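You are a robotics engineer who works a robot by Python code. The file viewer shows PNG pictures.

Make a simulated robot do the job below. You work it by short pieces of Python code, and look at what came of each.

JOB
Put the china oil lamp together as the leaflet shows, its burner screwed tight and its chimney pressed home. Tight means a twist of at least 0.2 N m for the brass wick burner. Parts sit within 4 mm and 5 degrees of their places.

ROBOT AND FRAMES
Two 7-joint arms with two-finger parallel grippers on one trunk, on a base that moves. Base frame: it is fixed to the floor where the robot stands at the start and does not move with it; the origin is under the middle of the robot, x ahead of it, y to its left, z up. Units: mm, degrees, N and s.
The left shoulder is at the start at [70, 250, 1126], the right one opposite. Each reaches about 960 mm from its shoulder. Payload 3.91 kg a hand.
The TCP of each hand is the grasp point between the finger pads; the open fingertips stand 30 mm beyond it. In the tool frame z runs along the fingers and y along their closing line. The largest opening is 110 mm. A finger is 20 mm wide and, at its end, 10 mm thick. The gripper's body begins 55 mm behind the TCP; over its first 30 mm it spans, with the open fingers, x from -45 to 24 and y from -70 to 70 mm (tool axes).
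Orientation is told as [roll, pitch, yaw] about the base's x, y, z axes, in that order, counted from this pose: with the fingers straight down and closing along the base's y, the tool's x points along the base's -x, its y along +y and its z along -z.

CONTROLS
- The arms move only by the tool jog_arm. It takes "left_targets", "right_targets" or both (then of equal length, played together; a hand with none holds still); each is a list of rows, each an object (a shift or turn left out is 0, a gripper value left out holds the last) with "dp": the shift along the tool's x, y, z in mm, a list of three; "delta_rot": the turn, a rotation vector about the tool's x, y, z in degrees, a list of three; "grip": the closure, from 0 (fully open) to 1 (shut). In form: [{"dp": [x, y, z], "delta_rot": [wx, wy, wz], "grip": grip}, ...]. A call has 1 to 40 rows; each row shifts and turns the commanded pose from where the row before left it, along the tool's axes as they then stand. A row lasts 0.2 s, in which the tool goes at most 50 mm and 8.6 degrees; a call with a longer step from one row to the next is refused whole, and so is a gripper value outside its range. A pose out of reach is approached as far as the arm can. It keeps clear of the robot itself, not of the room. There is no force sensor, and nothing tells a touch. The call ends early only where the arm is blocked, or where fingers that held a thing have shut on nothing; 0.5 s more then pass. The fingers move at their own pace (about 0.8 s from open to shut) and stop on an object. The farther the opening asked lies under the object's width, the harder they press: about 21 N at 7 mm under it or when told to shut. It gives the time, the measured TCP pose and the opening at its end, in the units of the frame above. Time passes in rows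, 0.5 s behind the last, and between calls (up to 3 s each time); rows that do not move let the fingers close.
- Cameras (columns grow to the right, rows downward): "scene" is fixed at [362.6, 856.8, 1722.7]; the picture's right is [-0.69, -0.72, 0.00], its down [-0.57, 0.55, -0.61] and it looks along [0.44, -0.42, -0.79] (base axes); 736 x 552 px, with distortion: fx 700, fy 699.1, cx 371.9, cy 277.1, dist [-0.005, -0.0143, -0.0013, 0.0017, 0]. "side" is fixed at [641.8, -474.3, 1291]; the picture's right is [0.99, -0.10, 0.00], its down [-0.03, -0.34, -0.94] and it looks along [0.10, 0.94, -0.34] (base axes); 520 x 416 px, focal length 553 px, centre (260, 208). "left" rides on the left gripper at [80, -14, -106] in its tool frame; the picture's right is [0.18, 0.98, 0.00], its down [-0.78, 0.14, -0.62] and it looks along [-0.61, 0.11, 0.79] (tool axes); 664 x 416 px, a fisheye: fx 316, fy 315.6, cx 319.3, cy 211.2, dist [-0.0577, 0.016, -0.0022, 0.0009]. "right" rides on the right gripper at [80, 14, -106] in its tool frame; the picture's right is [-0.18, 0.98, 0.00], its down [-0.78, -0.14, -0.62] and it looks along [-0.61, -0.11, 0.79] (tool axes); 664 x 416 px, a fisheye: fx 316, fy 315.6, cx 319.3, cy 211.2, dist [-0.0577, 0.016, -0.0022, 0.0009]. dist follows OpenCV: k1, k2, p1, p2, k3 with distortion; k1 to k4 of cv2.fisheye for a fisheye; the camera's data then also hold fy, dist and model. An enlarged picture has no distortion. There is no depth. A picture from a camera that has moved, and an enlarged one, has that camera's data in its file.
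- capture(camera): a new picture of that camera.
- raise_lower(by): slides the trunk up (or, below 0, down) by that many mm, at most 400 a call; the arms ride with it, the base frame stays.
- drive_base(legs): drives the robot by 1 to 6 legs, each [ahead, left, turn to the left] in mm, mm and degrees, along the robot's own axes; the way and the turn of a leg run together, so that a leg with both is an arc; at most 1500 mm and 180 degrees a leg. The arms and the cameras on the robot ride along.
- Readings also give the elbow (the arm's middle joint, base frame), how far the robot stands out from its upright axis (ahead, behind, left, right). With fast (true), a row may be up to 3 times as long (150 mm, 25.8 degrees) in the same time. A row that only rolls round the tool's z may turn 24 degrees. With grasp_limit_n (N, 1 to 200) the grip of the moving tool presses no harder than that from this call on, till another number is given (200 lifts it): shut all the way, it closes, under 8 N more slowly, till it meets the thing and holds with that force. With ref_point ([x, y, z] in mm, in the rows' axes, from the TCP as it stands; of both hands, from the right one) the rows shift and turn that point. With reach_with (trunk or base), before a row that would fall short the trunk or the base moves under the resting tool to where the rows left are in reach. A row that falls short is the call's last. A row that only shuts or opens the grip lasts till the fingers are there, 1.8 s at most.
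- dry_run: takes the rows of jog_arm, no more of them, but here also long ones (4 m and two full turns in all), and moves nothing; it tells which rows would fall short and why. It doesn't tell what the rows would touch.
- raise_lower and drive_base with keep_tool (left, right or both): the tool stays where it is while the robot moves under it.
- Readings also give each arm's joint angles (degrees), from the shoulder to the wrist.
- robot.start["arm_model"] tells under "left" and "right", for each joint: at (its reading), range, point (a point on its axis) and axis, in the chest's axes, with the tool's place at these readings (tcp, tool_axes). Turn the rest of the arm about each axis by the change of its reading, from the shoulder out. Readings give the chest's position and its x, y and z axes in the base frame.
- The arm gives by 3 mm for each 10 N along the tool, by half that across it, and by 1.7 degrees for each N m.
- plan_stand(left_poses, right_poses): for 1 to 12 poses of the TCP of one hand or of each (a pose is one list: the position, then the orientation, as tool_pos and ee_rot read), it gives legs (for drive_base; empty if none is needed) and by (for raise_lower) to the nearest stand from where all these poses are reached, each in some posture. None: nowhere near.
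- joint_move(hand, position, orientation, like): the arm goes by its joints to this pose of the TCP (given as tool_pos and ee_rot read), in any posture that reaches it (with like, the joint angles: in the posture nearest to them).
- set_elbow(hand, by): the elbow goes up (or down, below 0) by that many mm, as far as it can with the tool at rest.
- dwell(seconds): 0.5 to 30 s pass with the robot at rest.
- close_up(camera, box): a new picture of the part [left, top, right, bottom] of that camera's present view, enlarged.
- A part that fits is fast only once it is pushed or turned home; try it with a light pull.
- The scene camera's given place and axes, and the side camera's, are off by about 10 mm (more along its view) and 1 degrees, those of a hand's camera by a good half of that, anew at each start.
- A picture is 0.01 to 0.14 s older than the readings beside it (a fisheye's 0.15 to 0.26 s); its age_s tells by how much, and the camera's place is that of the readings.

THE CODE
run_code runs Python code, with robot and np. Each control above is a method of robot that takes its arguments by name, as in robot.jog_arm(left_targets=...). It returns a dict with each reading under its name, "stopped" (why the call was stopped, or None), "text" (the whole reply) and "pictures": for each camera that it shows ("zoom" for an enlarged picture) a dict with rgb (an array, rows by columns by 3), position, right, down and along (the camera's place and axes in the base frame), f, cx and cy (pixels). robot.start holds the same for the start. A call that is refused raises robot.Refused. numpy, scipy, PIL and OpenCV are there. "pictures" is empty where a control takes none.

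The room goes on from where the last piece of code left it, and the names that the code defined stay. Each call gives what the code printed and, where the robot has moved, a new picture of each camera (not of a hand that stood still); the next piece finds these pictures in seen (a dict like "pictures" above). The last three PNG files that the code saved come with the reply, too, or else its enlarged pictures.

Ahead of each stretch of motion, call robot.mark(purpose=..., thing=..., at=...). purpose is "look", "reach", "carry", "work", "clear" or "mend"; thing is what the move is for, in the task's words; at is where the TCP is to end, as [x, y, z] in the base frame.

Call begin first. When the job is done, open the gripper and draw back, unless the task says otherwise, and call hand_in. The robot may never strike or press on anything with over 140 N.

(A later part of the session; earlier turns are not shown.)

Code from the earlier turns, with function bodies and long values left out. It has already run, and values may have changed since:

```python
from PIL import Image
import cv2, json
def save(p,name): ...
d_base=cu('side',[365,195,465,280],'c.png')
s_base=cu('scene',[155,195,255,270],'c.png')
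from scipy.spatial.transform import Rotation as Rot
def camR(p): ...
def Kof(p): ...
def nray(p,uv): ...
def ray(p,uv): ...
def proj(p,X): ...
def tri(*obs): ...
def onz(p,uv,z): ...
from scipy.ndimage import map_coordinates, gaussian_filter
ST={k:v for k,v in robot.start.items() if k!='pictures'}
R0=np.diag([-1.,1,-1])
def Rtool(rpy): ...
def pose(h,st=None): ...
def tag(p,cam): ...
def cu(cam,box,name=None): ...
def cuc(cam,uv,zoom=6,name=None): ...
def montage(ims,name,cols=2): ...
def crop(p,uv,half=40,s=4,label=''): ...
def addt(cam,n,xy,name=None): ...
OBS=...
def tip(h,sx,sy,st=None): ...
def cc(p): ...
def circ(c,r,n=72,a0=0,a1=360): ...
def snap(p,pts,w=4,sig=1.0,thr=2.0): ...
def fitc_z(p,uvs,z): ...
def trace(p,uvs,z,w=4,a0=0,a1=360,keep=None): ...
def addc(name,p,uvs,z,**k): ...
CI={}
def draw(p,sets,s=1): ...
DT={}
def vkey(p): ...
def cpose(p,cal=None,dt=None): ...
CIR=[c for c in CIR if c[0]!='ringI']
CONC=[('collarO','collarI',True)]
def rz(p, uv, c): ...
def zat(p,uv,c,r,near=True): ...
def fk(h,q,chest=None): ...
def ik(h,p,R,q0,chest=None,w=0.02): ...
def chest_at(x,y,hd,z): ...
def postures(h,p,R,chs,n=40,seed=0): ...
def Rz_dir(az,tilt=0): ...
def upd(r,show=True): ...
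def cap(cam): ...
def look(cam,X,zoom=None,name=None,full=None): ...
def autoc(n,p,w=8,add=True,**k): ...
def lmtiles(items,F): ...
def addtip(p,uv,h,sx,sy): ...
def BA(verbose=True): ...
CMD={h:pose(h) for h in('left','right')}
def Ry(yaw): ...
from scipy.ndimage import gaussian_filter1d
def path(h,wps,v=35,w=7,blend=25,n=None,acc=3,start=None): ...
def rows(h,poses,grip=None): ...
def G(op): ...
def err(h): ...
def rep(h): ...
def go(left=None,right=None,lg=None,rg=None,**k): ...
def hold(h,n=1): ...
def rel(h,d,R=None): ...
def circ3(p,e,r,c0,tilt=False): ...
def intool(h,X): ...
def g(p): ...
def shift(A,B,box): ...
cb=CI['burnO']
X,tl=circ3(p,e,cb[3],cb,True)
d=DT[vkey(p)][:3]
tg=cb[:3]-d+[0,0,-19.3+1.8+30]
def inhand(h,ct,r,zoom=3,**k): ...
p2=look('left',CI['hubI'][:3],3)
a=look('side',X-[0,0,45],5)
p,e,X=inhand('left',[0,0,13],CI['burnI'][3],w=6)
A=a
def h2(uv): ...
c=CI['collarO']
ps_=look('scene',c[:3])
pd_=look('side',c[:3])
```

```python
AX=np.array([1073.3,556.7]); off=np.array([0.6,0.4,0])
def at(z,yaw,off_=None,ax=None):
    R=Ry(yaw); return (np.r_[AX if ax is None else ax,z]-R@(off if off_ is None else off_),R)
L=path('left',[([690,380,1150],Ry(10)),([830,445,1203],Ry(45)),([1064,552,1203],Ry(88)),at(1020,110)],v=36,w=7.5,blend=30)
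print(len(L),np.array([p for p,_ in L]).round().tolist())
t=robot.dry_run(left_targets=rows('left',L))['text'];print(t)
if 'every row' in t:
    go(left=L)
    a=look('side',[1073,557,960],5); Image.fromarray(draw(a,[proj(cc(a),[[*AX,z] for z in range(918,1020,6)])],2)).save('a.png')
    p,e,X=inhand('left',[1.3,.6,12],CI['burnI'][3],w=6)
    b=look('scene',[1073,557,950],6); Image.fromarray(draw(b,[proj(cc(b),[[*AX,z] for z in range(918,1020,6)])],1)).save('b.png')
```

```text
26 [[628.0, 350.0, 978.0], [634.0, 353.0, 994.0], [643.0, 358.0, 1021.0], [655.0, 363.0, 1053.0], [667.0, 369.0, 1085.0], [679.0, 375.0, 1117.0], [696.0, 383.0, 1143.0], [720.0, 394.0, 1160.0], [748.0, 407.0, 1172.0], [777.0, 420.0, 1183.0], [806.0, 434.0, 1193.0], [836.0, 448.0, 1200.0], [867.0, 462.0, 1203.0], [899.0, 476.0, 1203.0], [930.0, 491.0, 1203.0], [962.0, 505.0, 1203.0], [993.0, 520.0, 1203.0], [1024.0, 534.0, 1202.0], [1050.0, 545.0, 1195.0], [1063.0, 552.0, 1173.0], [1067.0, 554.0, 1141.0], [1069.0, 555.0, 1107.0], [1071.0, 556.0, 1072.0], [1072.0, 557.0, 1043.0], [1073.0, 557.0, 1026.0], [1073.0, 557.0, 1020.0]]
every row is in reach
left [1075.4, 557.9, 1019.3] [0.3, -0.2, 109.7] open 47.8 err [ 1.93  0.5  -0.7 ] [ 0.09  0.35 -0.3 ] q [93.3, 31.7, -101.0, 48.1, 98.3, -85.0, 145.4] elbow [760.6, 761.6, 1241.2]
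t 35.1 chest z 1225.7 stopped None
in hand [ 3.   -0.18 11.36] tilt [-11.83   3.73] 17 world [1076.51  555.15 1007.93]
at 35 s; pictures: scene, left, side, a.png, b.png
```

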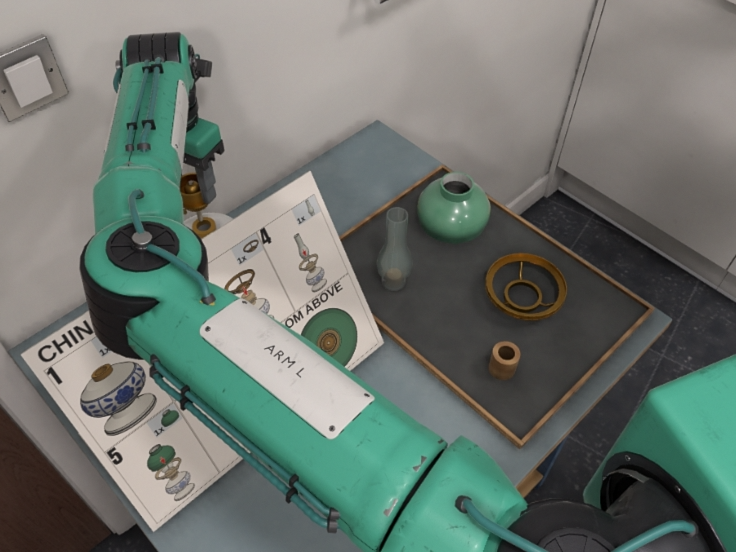

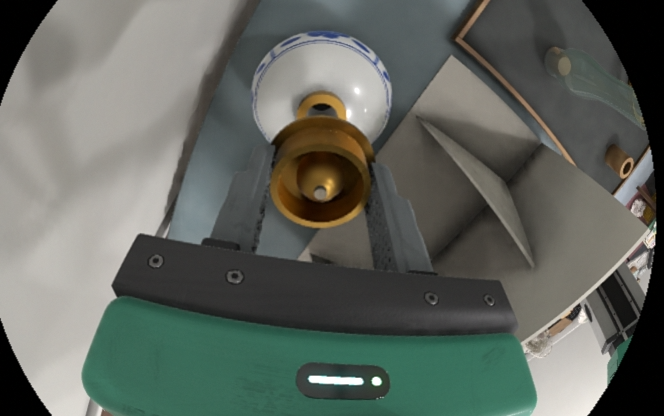

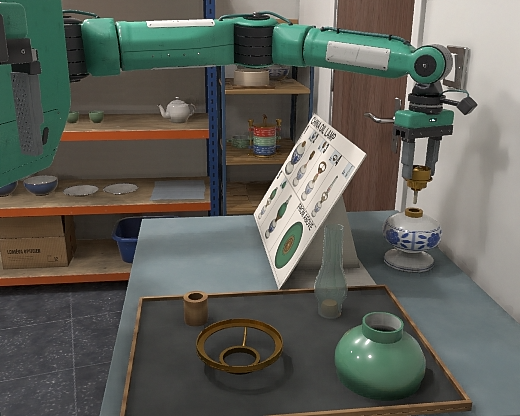

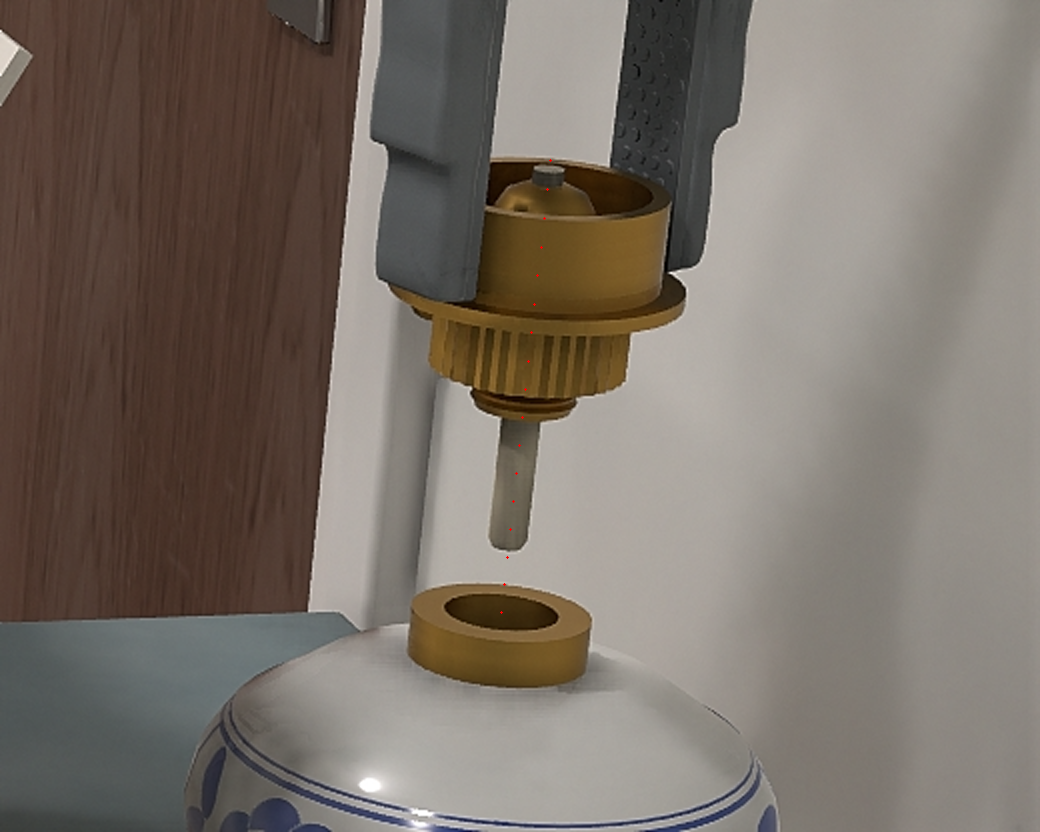

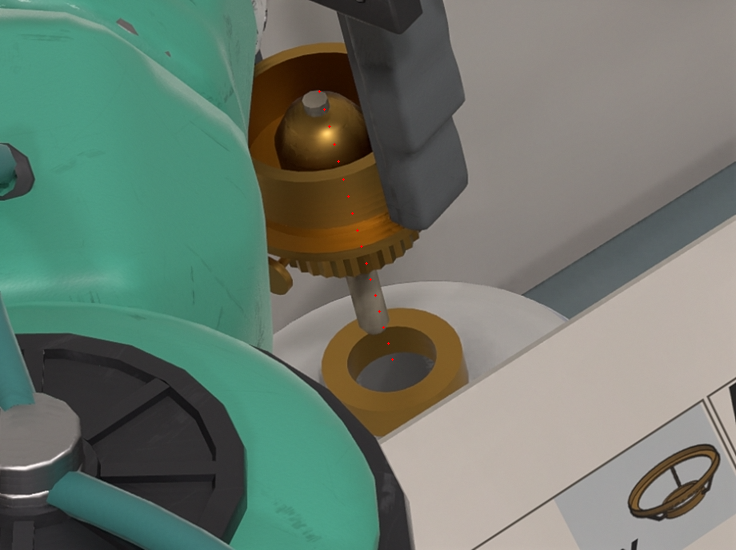

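```python
Xw,er=tri((cc(a),h2((549,170))),(cc(b),(315,99)));print('wick top',Xw,er,intool('left',Xw))
Xb,er=tri((cc(a),h2((508,547))),(cc(b),(375,326)));print('wick bottom',Xb,er,intool('left',Xb))
pl=look('left',CI['collarO'][:3],6)
for n in('collarO','collarI'):
    for pp in (a,b,pl): autoc(n,pp,w=5,add=False)
montage([pl,draw(p,[e])],'a.png')
```

```text
wick top [1073.9   558.01 1011.57] [0.0, 0.0] [-0.58  1.34  7.74]
wick bottom [1074.    558.51  931.38] [0.1, 0.1] [-0.74  0.66 87.92]
collarO side 68 [1073.33  556.76   17.94] d [ 0.03 -0.97 -0.02]
collarO scene 59 [1073.45  556.71   17.97] d [ 0.15 -1.02  0.01]
collarO left 8 [1073.5   557.72   17.8 ] d [ 0.2  -0.01 -0.16]
collarI side 72 [1073.33  556.82   11.32] d [ 0.03 -0.92 -0.06]
collarI scene 69 [1073.44  556.71   11.4 ] d [ 0.14 -1.02  0.02]
collarI left 11 [1073.66  557.46   11.35] d [ 0.36 -0.27 -0.03]
at 35 s; pictures: a.png
```

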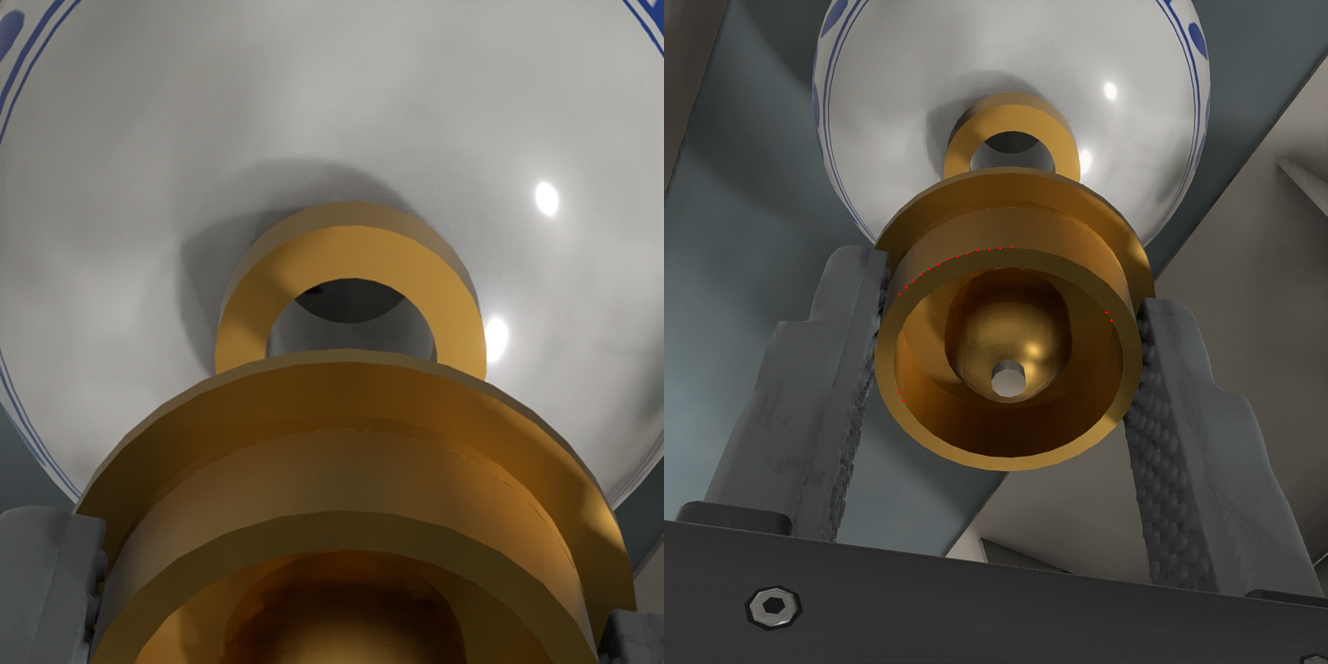

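```python
AX=np.array([1073.4,556.7])
go(left=path('left',[rel('left',[-0.6,-1.5,-40])],v=14,acc=2))
def two(X,name='a.png',zs=range(900,1000,5)):
    a=look('side',X,6);b=look('scene',X,6)
    montage([draw(p,[proj(cc(p),[[*AX,z] for z in zs])],1) for p in (a,b)],name); return a,b
def track(pa,uv,pb,Xpred,half=12,srch=25):
    A,B=g(pa),g(pb); T=cv2.getRectSubPix(A,(2*half+1,2*half+1),(float(uv[0]),float(uv[1]))); q=proj(cc(pb),Xpred)[0]
    n=2*(half+srch)+1; S=cv2.getRectSubPix(B,(n,n),(float(q[0]),float(q[1]))); M=cv2.matchTemplate(S,T,cv2.TM_CCOEFF_NORMED)
    M4=cv2.resize(M,None,fx=8,fy=8,interpolation=cv2.INTER_CUBIC); j,i=np.unravel_index(M4.argmax(),M4.shape)
    return q+(np.array([i,j])+.5)/8-.5-srch, M.max()
a,b=two([*AX,935]); Xp=Xw+[-.6,-1.5,-40]
T=[crop(p,proj(cc(p),Xp)[0],20,8) for p in (a,b)]; montage([t[0] for t in T],'b.png'); print([t[1] for t in T])
```

```text
left [1072.3, 555.1, 980.3] [0.3, -0.2, 109.7] open 47.8 err [-0.57 -0.8   0.3 ] [ 0.09  0.35 -0.3 ] q [89.9, 31.5, -100.4, 48.0, 97.0, -82.2, 145.7] elbow [760.1, 756.5, 1221.7]
t 37.2 chest z 1225.7 stopped None
[(251, 86), (322, 155)]
at 37 s; pictures: scene, left, side, a.png, b.png
```

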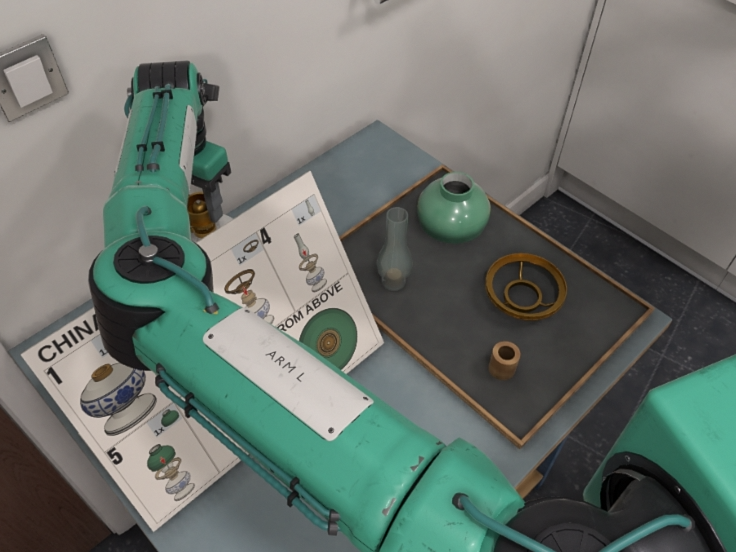

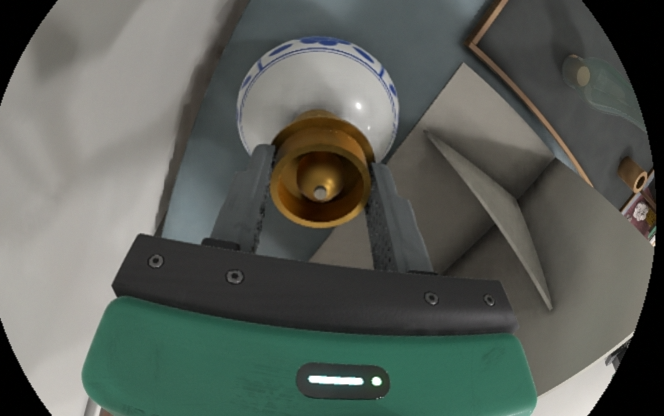

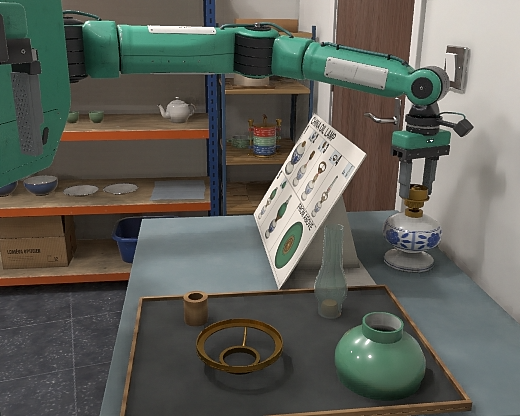

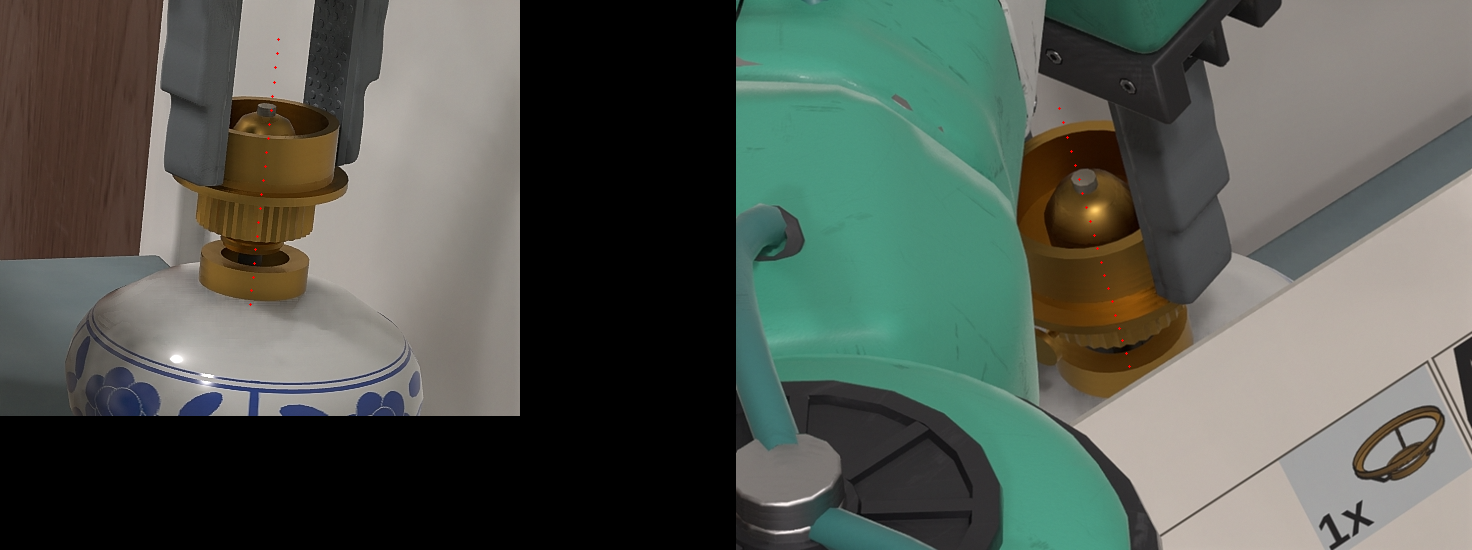

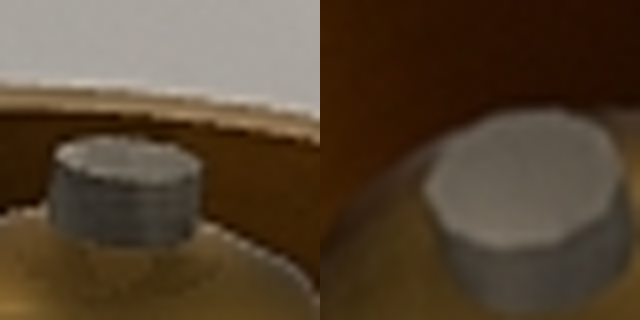

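```python
wa,wb=(a,(266.7,105.4)),(b,(347.1,176.9))
Xw,er=tri((cc(a),wa[1]),(cc(b),wb[1]));print('wick top',Xw,er,intool('left',Xw))
r=robot.capture(camera='left');print(r['text']); print(r.keys()); print(r['pictures']['left']['position'],seen['left']['position'])
def wick(Xp):
    a=look('side',[*AX,935],6);b=look('scene',[*AX,935],6)
    ua,sa=track(*wa,a,Xp);ub,sb=track(*wb,b,Xp,16); X,er=tri((cc(a),ua),(cc(b),ub)); print('wick',X,er,round(sa,2),round(sb,2)); return X,a,b
wick(Xw);
```

```text
wick top [1071.61  556.14  971.87] [0.0, 0.0] [-1.18  0.25  8.44]
taken
dict_keys(['stopped', 'text', 'taken', 'pictures'])
[1112.5  485.3 1085.2] [1112.5  485.3 1085.2]
wick [1071.6   556.15  971.9 ] [0.0, 0.0] 1.0 1.0
at 37 s; pictures: 167_zoom.png, 169_zoom.png
```

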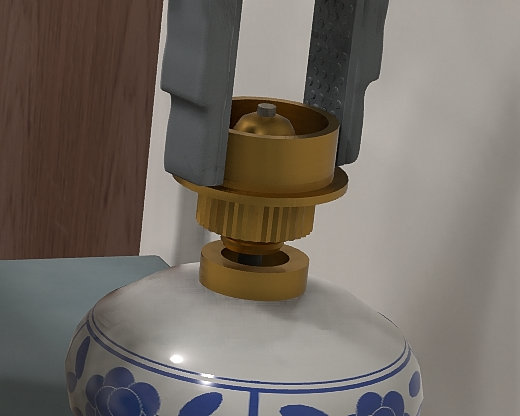

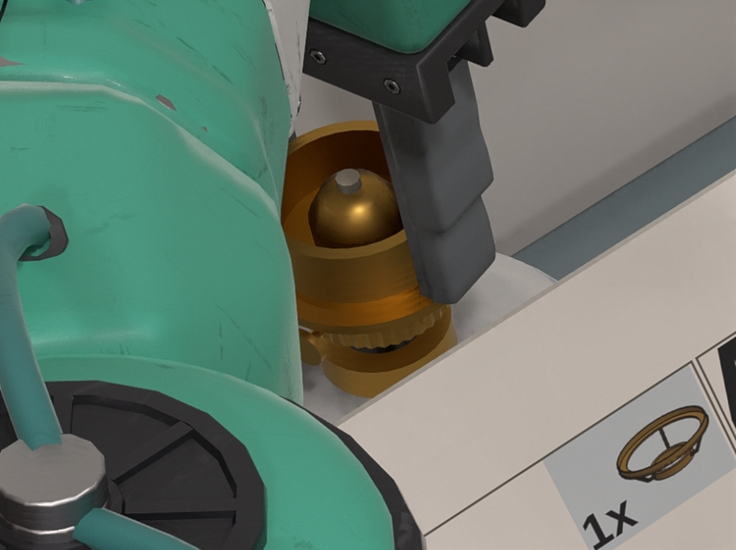

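```python
p0,R=CMD['left']
go(left=[(p0+d,R) for d in np.array([[1.2,.3,-1],[1.5,.4,-3],[1.5,.4,-6],[1.5,.4,-8.5],[1.5,.4,-9.5]])])
Xw,a,b=wick(np.array([*AX,964])); montage([a,b],'a.png'); print(CMD['left'][0])
```

```text
left [1072.6, 555.5, 975.5] [0.3, -0.1, 109.7] open 47.8 err [-1.77 -0.8   5.  ] [-0.01  0.32 -0.3 ] q [89.2, 31.0, -100.2, 46.8, 96.9, -81.8, 145.0] elbow [761.6, 755.5, 1216.2]
t 38.5 chest z 1225.4 stopped None
wick [1073.31  556.71  966.29] [0.0, 0.0] 0.96 0.98
[1074.37  556.3   970.5 ]
at 39 s; pictures: scene, left, side, a.png
```

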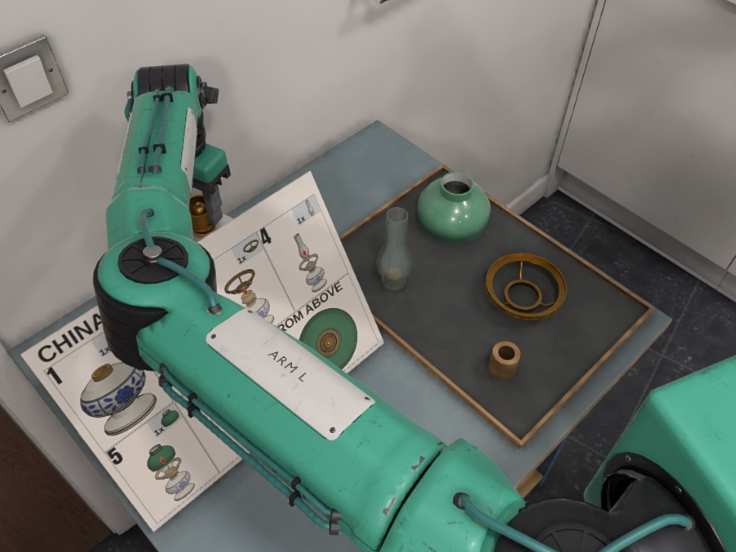

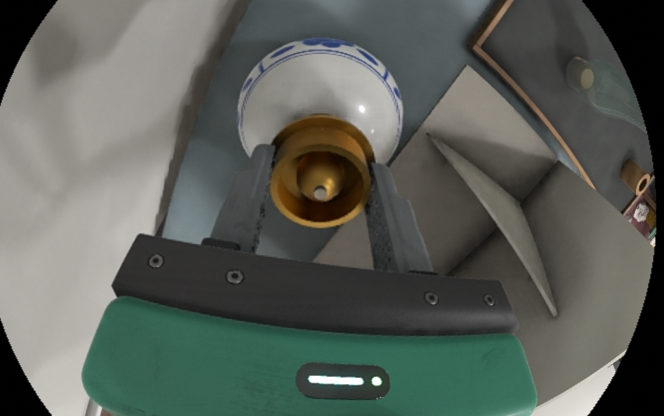

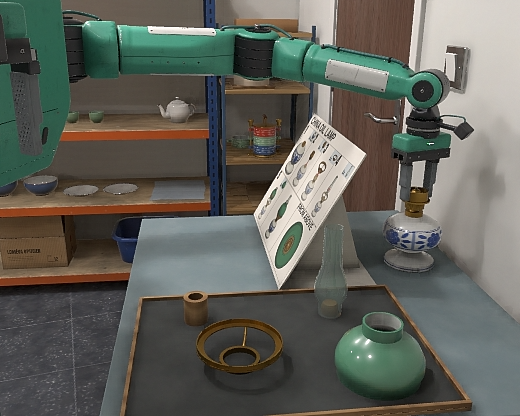

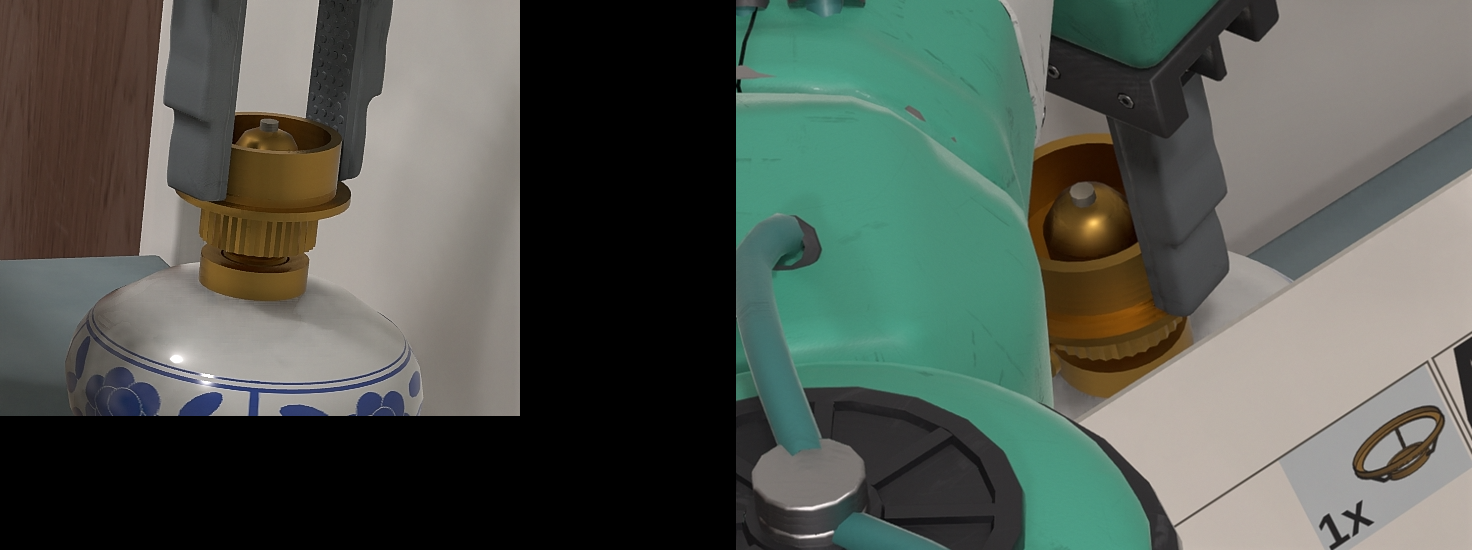

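```python
robot.mark(purpose='work',thing='brass wick burner',at=[1073,557,969])
def yawof(R): return Rot.from_matrix(R@R0.T).as_euler('xyz',degrees=True)[2]
def turn(deg,dz,off=(0.5,0.5,0),w=8.4,acc=1.5):
    p0,R=CMD['left']; off=np.array(off); c0=p0+R@off
    n=1
    def prof(n):
        k=np.arange(n)+.5; return np.minimum(1,np.minimum(k,n-k)/acc)
    while abs(deg)/prof(n).sum()>w: n+=1
    out=[]
    for f in np.cumsum(prof(n))/prof(n).sum():
        S=Rot.from_euler('z',deg*f,degrees=True).as_matrix()@R; out.append((c0+[0,0,dz*f]-S@off,S))
    return out
dref=cu('side',[365,195,465,280])
def basechk():
    d=cu('side',[365,195,465,280]); s1=shift(dref,d,(170,180,340,270)); s2=shift(dref,d,(100,310,360,385)); print('base pattern px',s1,'foot',s2,'~deg',round((s1[0][0]-s2[0][0])*.425/59*57.3,2)); return d
go(left=turn(-120,-0.5))
Xw,a,b=wick(np.array([*AX,965])); d=basechk(); montage([a,b],'a.png')
```

```text
left [1071.9, 555.3, 972.6] [0.1, 0.0, -9.7] open 47.8 err [-2.58  0.22  2.6 ] [ 0.1  -0.02  0.3 ] q [88.7, 31.2, -98.4, 47.2, 95.2, -82.5, 26.0] elbow [759.0, 752.4, 1212.2]
t 42.0 chest z 1222.1 stopped None
wick [1076.65  554.97  961.7 ] [0.4, 0.4] 0.64 0.94
base pattern px ([0.18700000643730164, 0.009999999776482582], 0.999) foot ([0.19499999284744263, -0.020999999716877937], 0.999) ~deg -0.0
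at 42 s; pictures: scene, left, side, a.png
```

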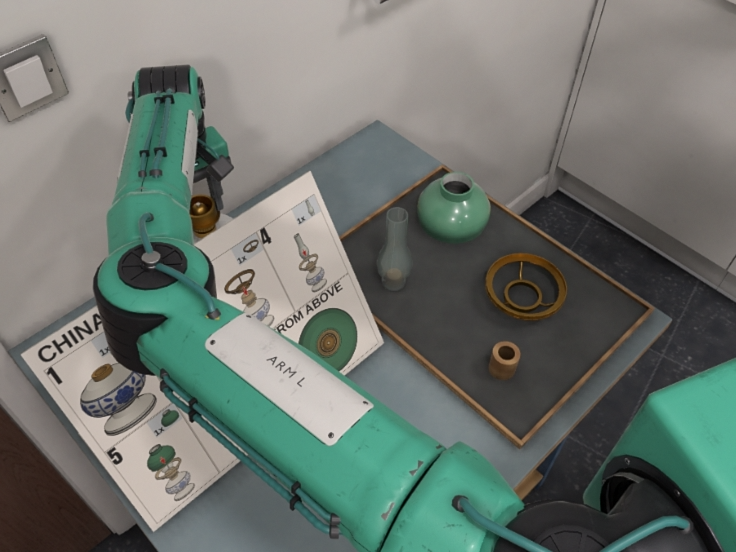

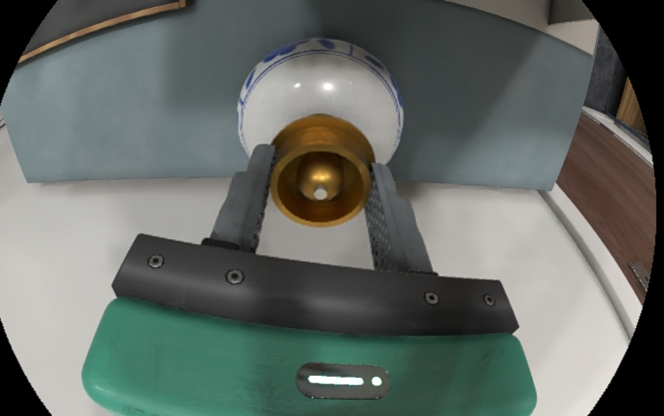

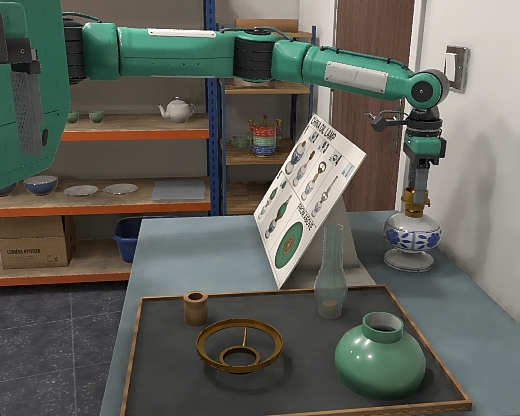

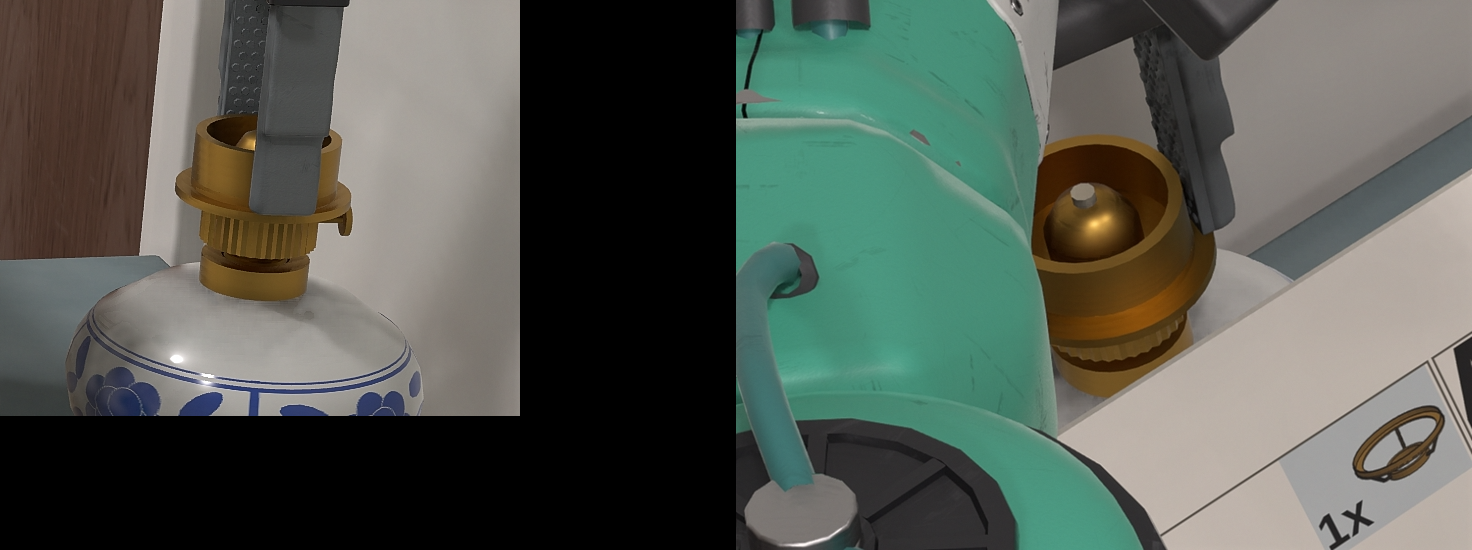

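```python
def zfit(p,r,z0,z1,a0,a1,ax=None,top=3):
    ax=AX if ax is None else ax; im=gaussian_filter(np.asarray(p['rgb']).astype(float),(.7,.7,0)); zs=np.arange(z0,z1,.05); q=cc(p); V=[]
    for z in zs:
        uv=proj(q,circ([*ax,z],r,60,a0,a1)); V.append(np.stack([map_coordinates(im[...,k],[uv[:,1],uv[:,0]],order=1) for k in range(3)],1))
    Gd=gaussian_filter1d(np.linalg.norm(np.gradient(np.array(V),axis=0).mean(1),axis=1),2)
    pk=[i for i in range(1,len(zs)-1) if Gd[i]>Gd[i-1] and Gd[i]>=Gd[i+1]]; pk=sorted(pk,key=lambda i:-Gd[i])[:top]
    return [(round(float(zs[i]),2),round(float(Gd[i]),2)) for i in pk]
def bz(a): print('knurl bottom',zfit(a,20,915,928,215,285,top=2),'flange bottom',zfit(a,28.8,929,944,215,285,top=2))
bz(a)
ps=turn(-115,-1.2); n=len(ps); ps=[(p+np.array([-1.0,0.3,0])*min(1,(i+1)/5),R) for i,(p,R) in enumerate(ps)]
go(left=ps)
a=look('side',[*AX,935],6);b=look('scene',[*AX,935],6); bz(a); d=basechk(); montage([a,b],'a.png')
```

```text
knurl bottom [(918.8, 7.2), (923.75, 5.52)] flange bottom [(942.45, 1.16), (939.35, 0.94)]
left [1072.5, 556.0, 972.1] [0.2, 0.4, -125.0] open 47.8 err [0.12 0.16 3.3 ] [ 0.21 -0.39 -0.  ] q [88.4, 31.7, -97.5, 48.2, 94.1, -82.5, -88.6] elbow [761.5, 758.6, 1209.9]
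t 45.5 chest z 1221.6 stopped None
knurl bottom [(918.75, 7.02), (923.1, 3.73)] flange bottom [(941.8, 3.3), (938.65, 2.83)]
base pattern px ([-0.23199999332427979, 0.11699999868869781], 0.999) foot ([0.1850000023841858, 0.09799999743700027], 0.998) ~deg -0.17
at 46 s; pictures: scene, left, side, a.png
```

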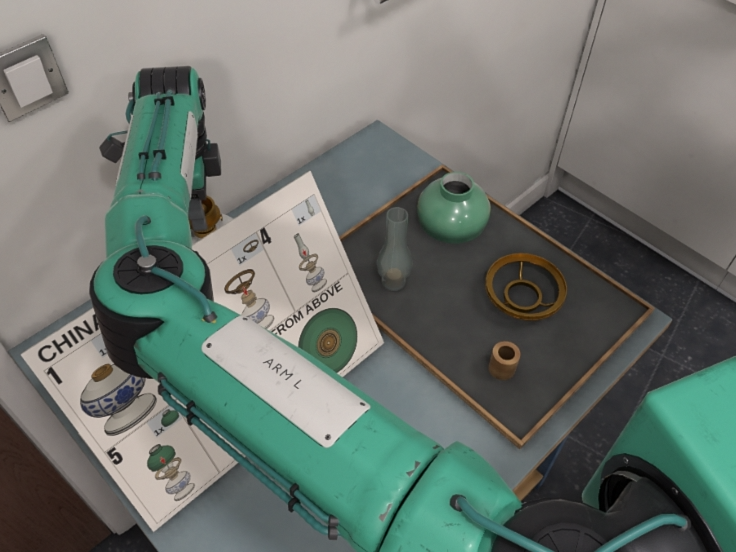

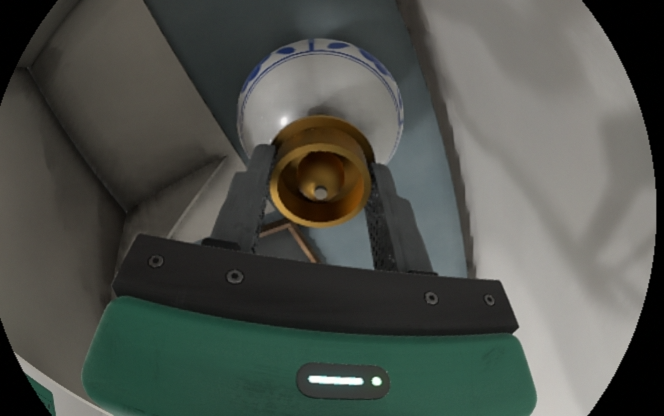

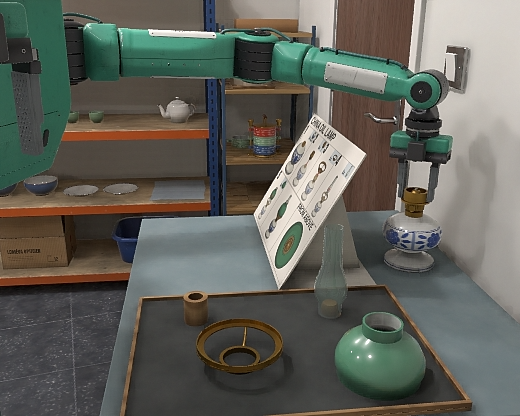

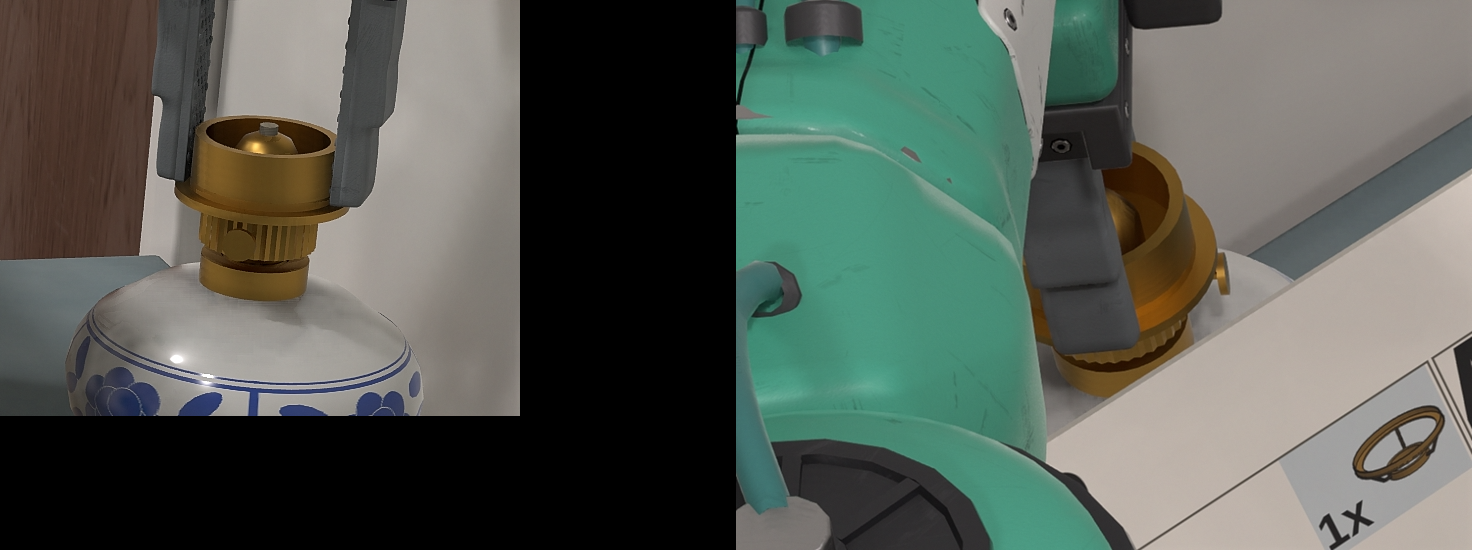

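```python
CX=np.array([1072.8,556.0])
def rewind(zf,to=120):
    # zf: TCP height with the tips just over the flange
    p0,R=CMD['left']; p1=np.r_[CX,zf]; sv=CMD['left']; CMD['left']=(p1,R)
    ps=[(p1,R),(p1,R)]+turn(to-yawof(R),0,(0,0,0),w=23.5); CMD['left']=sv
    ps+=[ps[-1]]*2
    go(left=ps,lg={1:G(62),len(ps)-2:1.0})
def stroke(deg,press=0,w=14):
    p0,R=CMD['left']; sv=CMD['left']; pre=[]
    if press:
        pre=[(p0-[0,0,press],Rot.from_euler('z',-5,degrees=True).as_matrix()@R)]; CMD['left']=pre[0]; deg+=5
    ps=pre+turn(deg,0,(0,0,0),w=w); CMD['left']=sv; go(left=ps)
def chk():
    a=look('side',[*AX,935],6); bz(a); d=cu('side',[365,195,465,280])
    try:
        s1=shift(dref,d,(170,180,340,270)); s2=shift(dref,d,(100,310,360,385)); print('base pattern px',s1,'foot',s2)
        ok=abs(s1[0][0])<5 and s1[1]>.95
    except Exception as ex: print('base pattern changed'); ok=False
    return a,d,ok and err('left')[1][2]<0.65
rewind(972.8)
a0,d0,ok=chk()
stroke(-125,press=2.5); a1,d1,ok=chk(); ims=[a0,a1]
if ok:
    stroke(-125); a2,d2,ok=chk(); ims+=[a2,d2]
montage(ims,'a.png')
```

```text
left [1073.3, 556.2, 974.0] [0.1, 0.1, 120.2] open 47.5 err [0.5 0.2 1.2] [-0.14  0.04  0.2 ] q [89.8, 31.7, -100.7, 48.2, 97.2, -81.6, 156.3] elbow [760.4, 759.2, 1217.0]
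t 49.9 chest z 1221.4 stopped None
knurl bottom [(918.8, 6.3), (923.2, 3.01)] flange bottom [(941.85, 3.36), (938.8, 2.02)]
base pattern px ([-1.3919999599456787, -0.22300000488758087], 0.993) foot ([-0.4909999966621399, -0.17900000512599945], 0.994)
left [1072.7, 555.9, 972.7] [-0.1, -0.5, -4.7] open 47.4 err [-0.1 -0.1  2.4] [-0.14 -0.49  0.3 ] q [88.8, 32.0, -98.3, 48.7, 94.8, -82.1, 31.8] elbow [760.9, 760.2, 1213.4]
t 52.5 chest z 1221.1 stopped None
knurl bottom [(918.7, 7.43), (922.3, 5.82)] flange bottom [(941.0, 2.94), (941.55, 2.0)]
base pattern px ([-0.9269999861717224, 0.22100000083446503], 0.998) foot ([-0.14399999380111694, 0.26100000739097595], 0.997)
left [1072.2, 556.5, 972.9] [0.2, 0.2, -129.5] open 47.4 err [-0.6  0.5  2.6] [ 0.03 -0.28  0.5 ] q [87.0, 31.8, -94.4, 48.1, 91.8, -83.4, -93.1] elbow [758.5, 756.5, 1205.2]
t 54.9 chest z 1224.6 stopped None
knurl bottom [(918.65, 7.68), (921.6, 5.92)] flange bottom [(940.35, 3.21), (937.2, 2.09)]
base pattern px ([-1.0549999475479126, 0.31200000643730164], 0.996) foot ([-0.012000000104308128, 0.41999998688697815], 0.993)
at 55 s; pictures: scene, left, side, a.png
```

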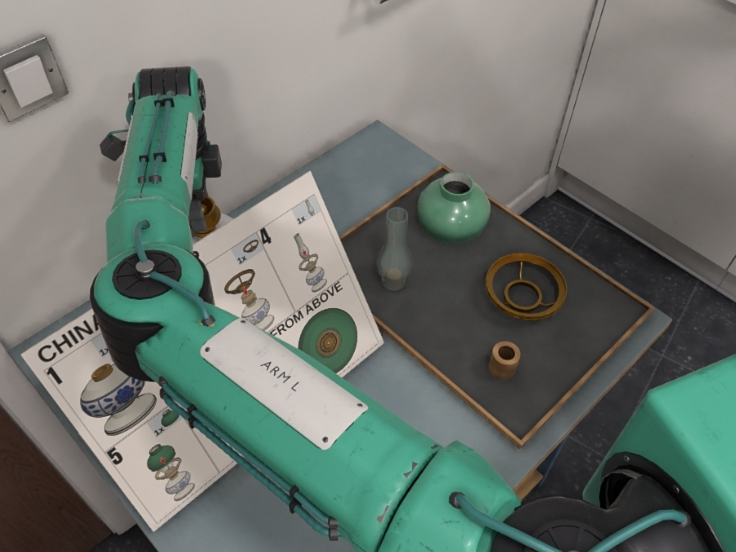

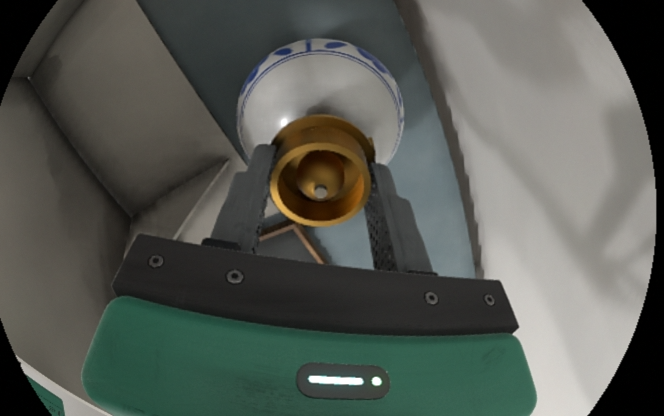

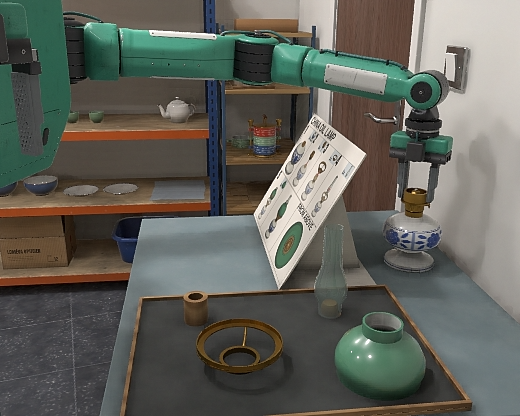

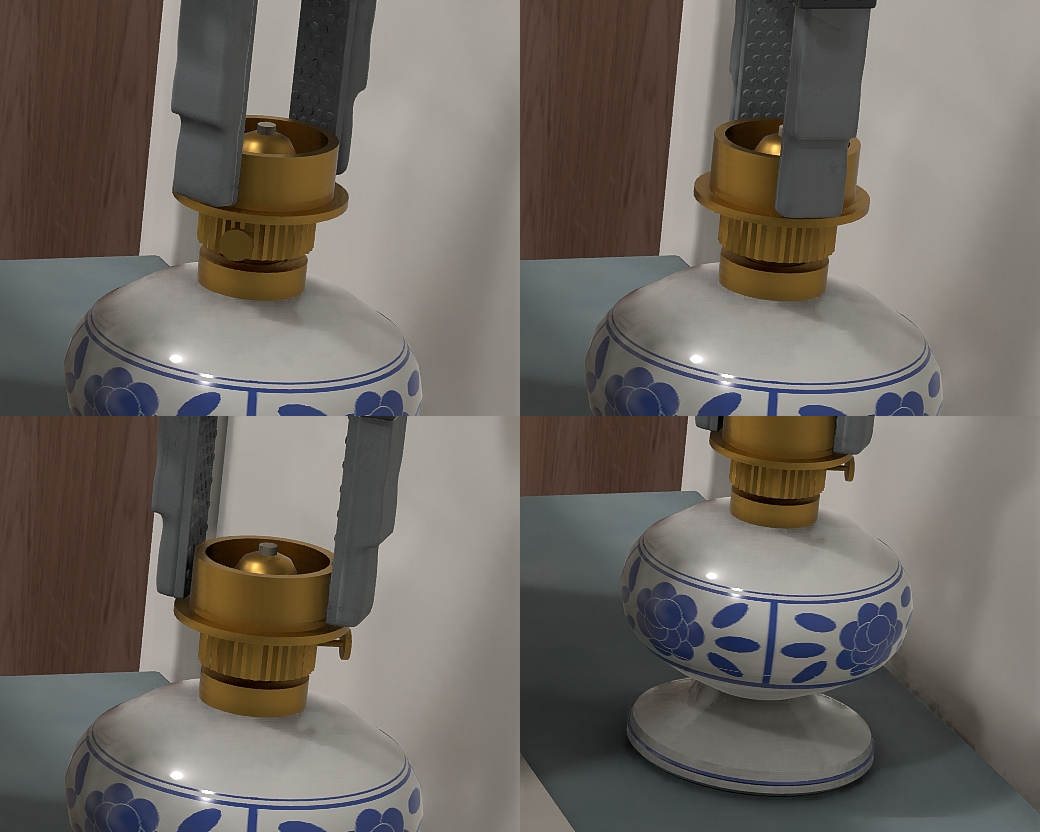

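```python
CX=np.array([1072.6,556.1])
rewind(971.2)
a0,d0,ok=chk()
stroke(-125,press=2.5); a1,d1,ok=chk(); ims=[a0,a1]
if ok:
    stroke(-125); a2,d2,ok=chk(); ims+=[a2,d2]
montage(ims,'a.png')
```

```text
left [1072.2, 556.5, 973.4] [0.2, -0.2, 120.2] open 46.2 err [-0.4  0.4  2.2] [0.07 0.27 0.2 ] q [88.7, 31.4, -98.6, 47.6, 95.6, -82.4, 156.0] elbow [758.7, 753.7, 1214.2]
t 59.1 chest z 1223.3 stopped None
knurl bottom [(918.65, 7.55), (921.6, 6.02)] flange bottom [(940.3, 4.09), (937.2, 1.76)]
base pattern px ([-1.5950000286102295, 0.32499998807907104], 0.996) foot ([-0.40799999237060547, 0.4129999876022339], 0.992)
left [1072.2, 556.3, 972.5] [-0.1, -0.2, -4.7] open 46.2 err [-0.4  0.2  3.8] [-0.12 -0.19  0.3 ] q [88.6, 31.6, -98.2, 48.0, 95.0, -82.3, 31.4] elbow [759.3, 759.1, 1211.1]
t 61.9 chest z 1222.0 stopped None
knurl bottom [(918.6, 7.48), (920.85, 5.99)] flange bottom [(939.6, 3.11), (940.65, 2.67)]
base pattern px ([-2.0339999198913574, 0.3400000035762787], 0.996) foot ([-0.5329999923706055, 0.4440000057220459], 0.991)
left [1073.5, 554.7, 971.5] [0.1, -0.1, -129.6] open 46.0 err [ 0.9 -1.4  2.8] [-0.14 -0.01  0.4 ] q [87.8, 31.6, -96.4, 47.8, 93.8, -82.9, -93.6] elbow [758.7, 755.8, 1207.5]
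t 64.5 chest z 1222.3 stopped None
knurl bottom [(918.55, 8.47), (920.1, 7.55)] flange bottom [(938.85, 3.03), (935.75, 1.89)]
base pattern px ([-1.850000023841858, 0.515999972820282], 0.996) foot ([-0.3869999945163727, 0.6439999938011169], 0.997)
at 64 s; pictures: scene, side, a.png
```

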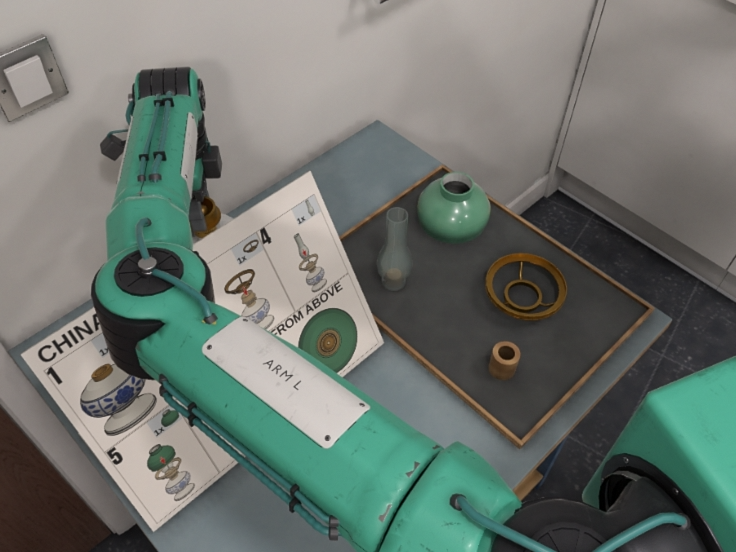

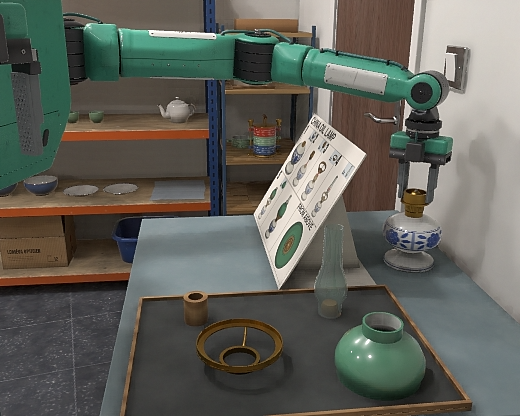

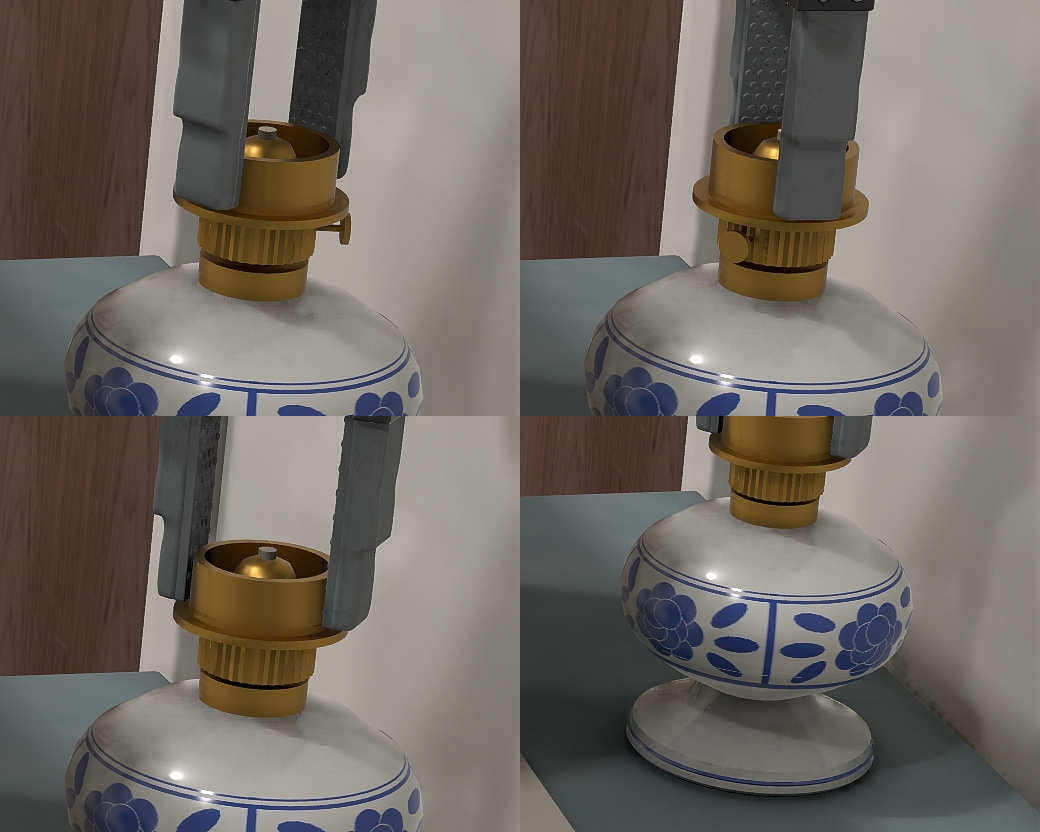

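```python
rewind(967.9)
a0,d0,ok=chk()
stroke(-125,press=3); a1,d1,ok=chk(); ims=[a0,a1]
if ok:
    stroke(-125); a2,d2,ok=chk(); ims+=[a2,d2]
montage(ims,'a.png')
```

```text
left [1072.4, 556.8, 969.1] [0.2, 0.1, 120.1] open 47.1 err [-0.2  0.7  1.2] [-0.19  0.12  0.1 ] q [88.7, 31.6, -98.8, 47.8, 95.7, -82.0, 156.0] elbow [760.6, 758.7, 1213.5]
t 68.8 chest z 1221.9 stopped None
knurl bottom [(918.5, 8.5), (920.1, 7.42)] flange bottom [(938.85, 2.81), (935.75, 1.51)]
base pattern px ([-1.9559999704360962, 0.5249999761581421], 0.996) foot ([-0.4449999928474426, 0.6520000100135803], 0.996)
left [1072.5, 556.7, 967.6] [0.0, -0.4, -4.6] open 47.1 err [-0.1  0.6  2.7] [-0.03 -0.4   0.4 ] q [87.9, 31.8, -97.3, 48.3, 94.0, -82.1, 31.8] elbow [759.9, 759.0, 1209.1]
t 71.4 chest z 1222.5 stopped None
knurl bottom [(918.6, 7.25), (919.5, 6.73)] flange bottom [(937.15, 0.92), (935.05, 0.88)]
base pattern px ([-2.8929998874664307, 0.27900001406669617], 0.996) foot ([-0.8629999756813049, 0.4399999976158142], 0.99)
left [1073.7, 555.8, 968.5] [0.1, 0.2, -129.7] open 47.1 err [ 1.1 -0.3  3.6] [ 0.09 -0.2   0.3 ] q [87.4, 31.8, -95.6, 48.3, 92.8, -83.0, -93.3] elbow [759.8, 761.1, 1205.1]
t 73.8 chest z 1219.2 stopped None
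knurl bottom [(918.35, 3.29), (918.9, 2.38)] flange bottom [(937.5, 2.94), (934.35, 2.32)]
base pattern px ([-2.9839999675750732, 0.43799999356269836], 0.993) foot ([-0.7649999856948853, 0.6380000114440918], 0.998)
at 74 s; pictures: scene, left, side, a.png
```

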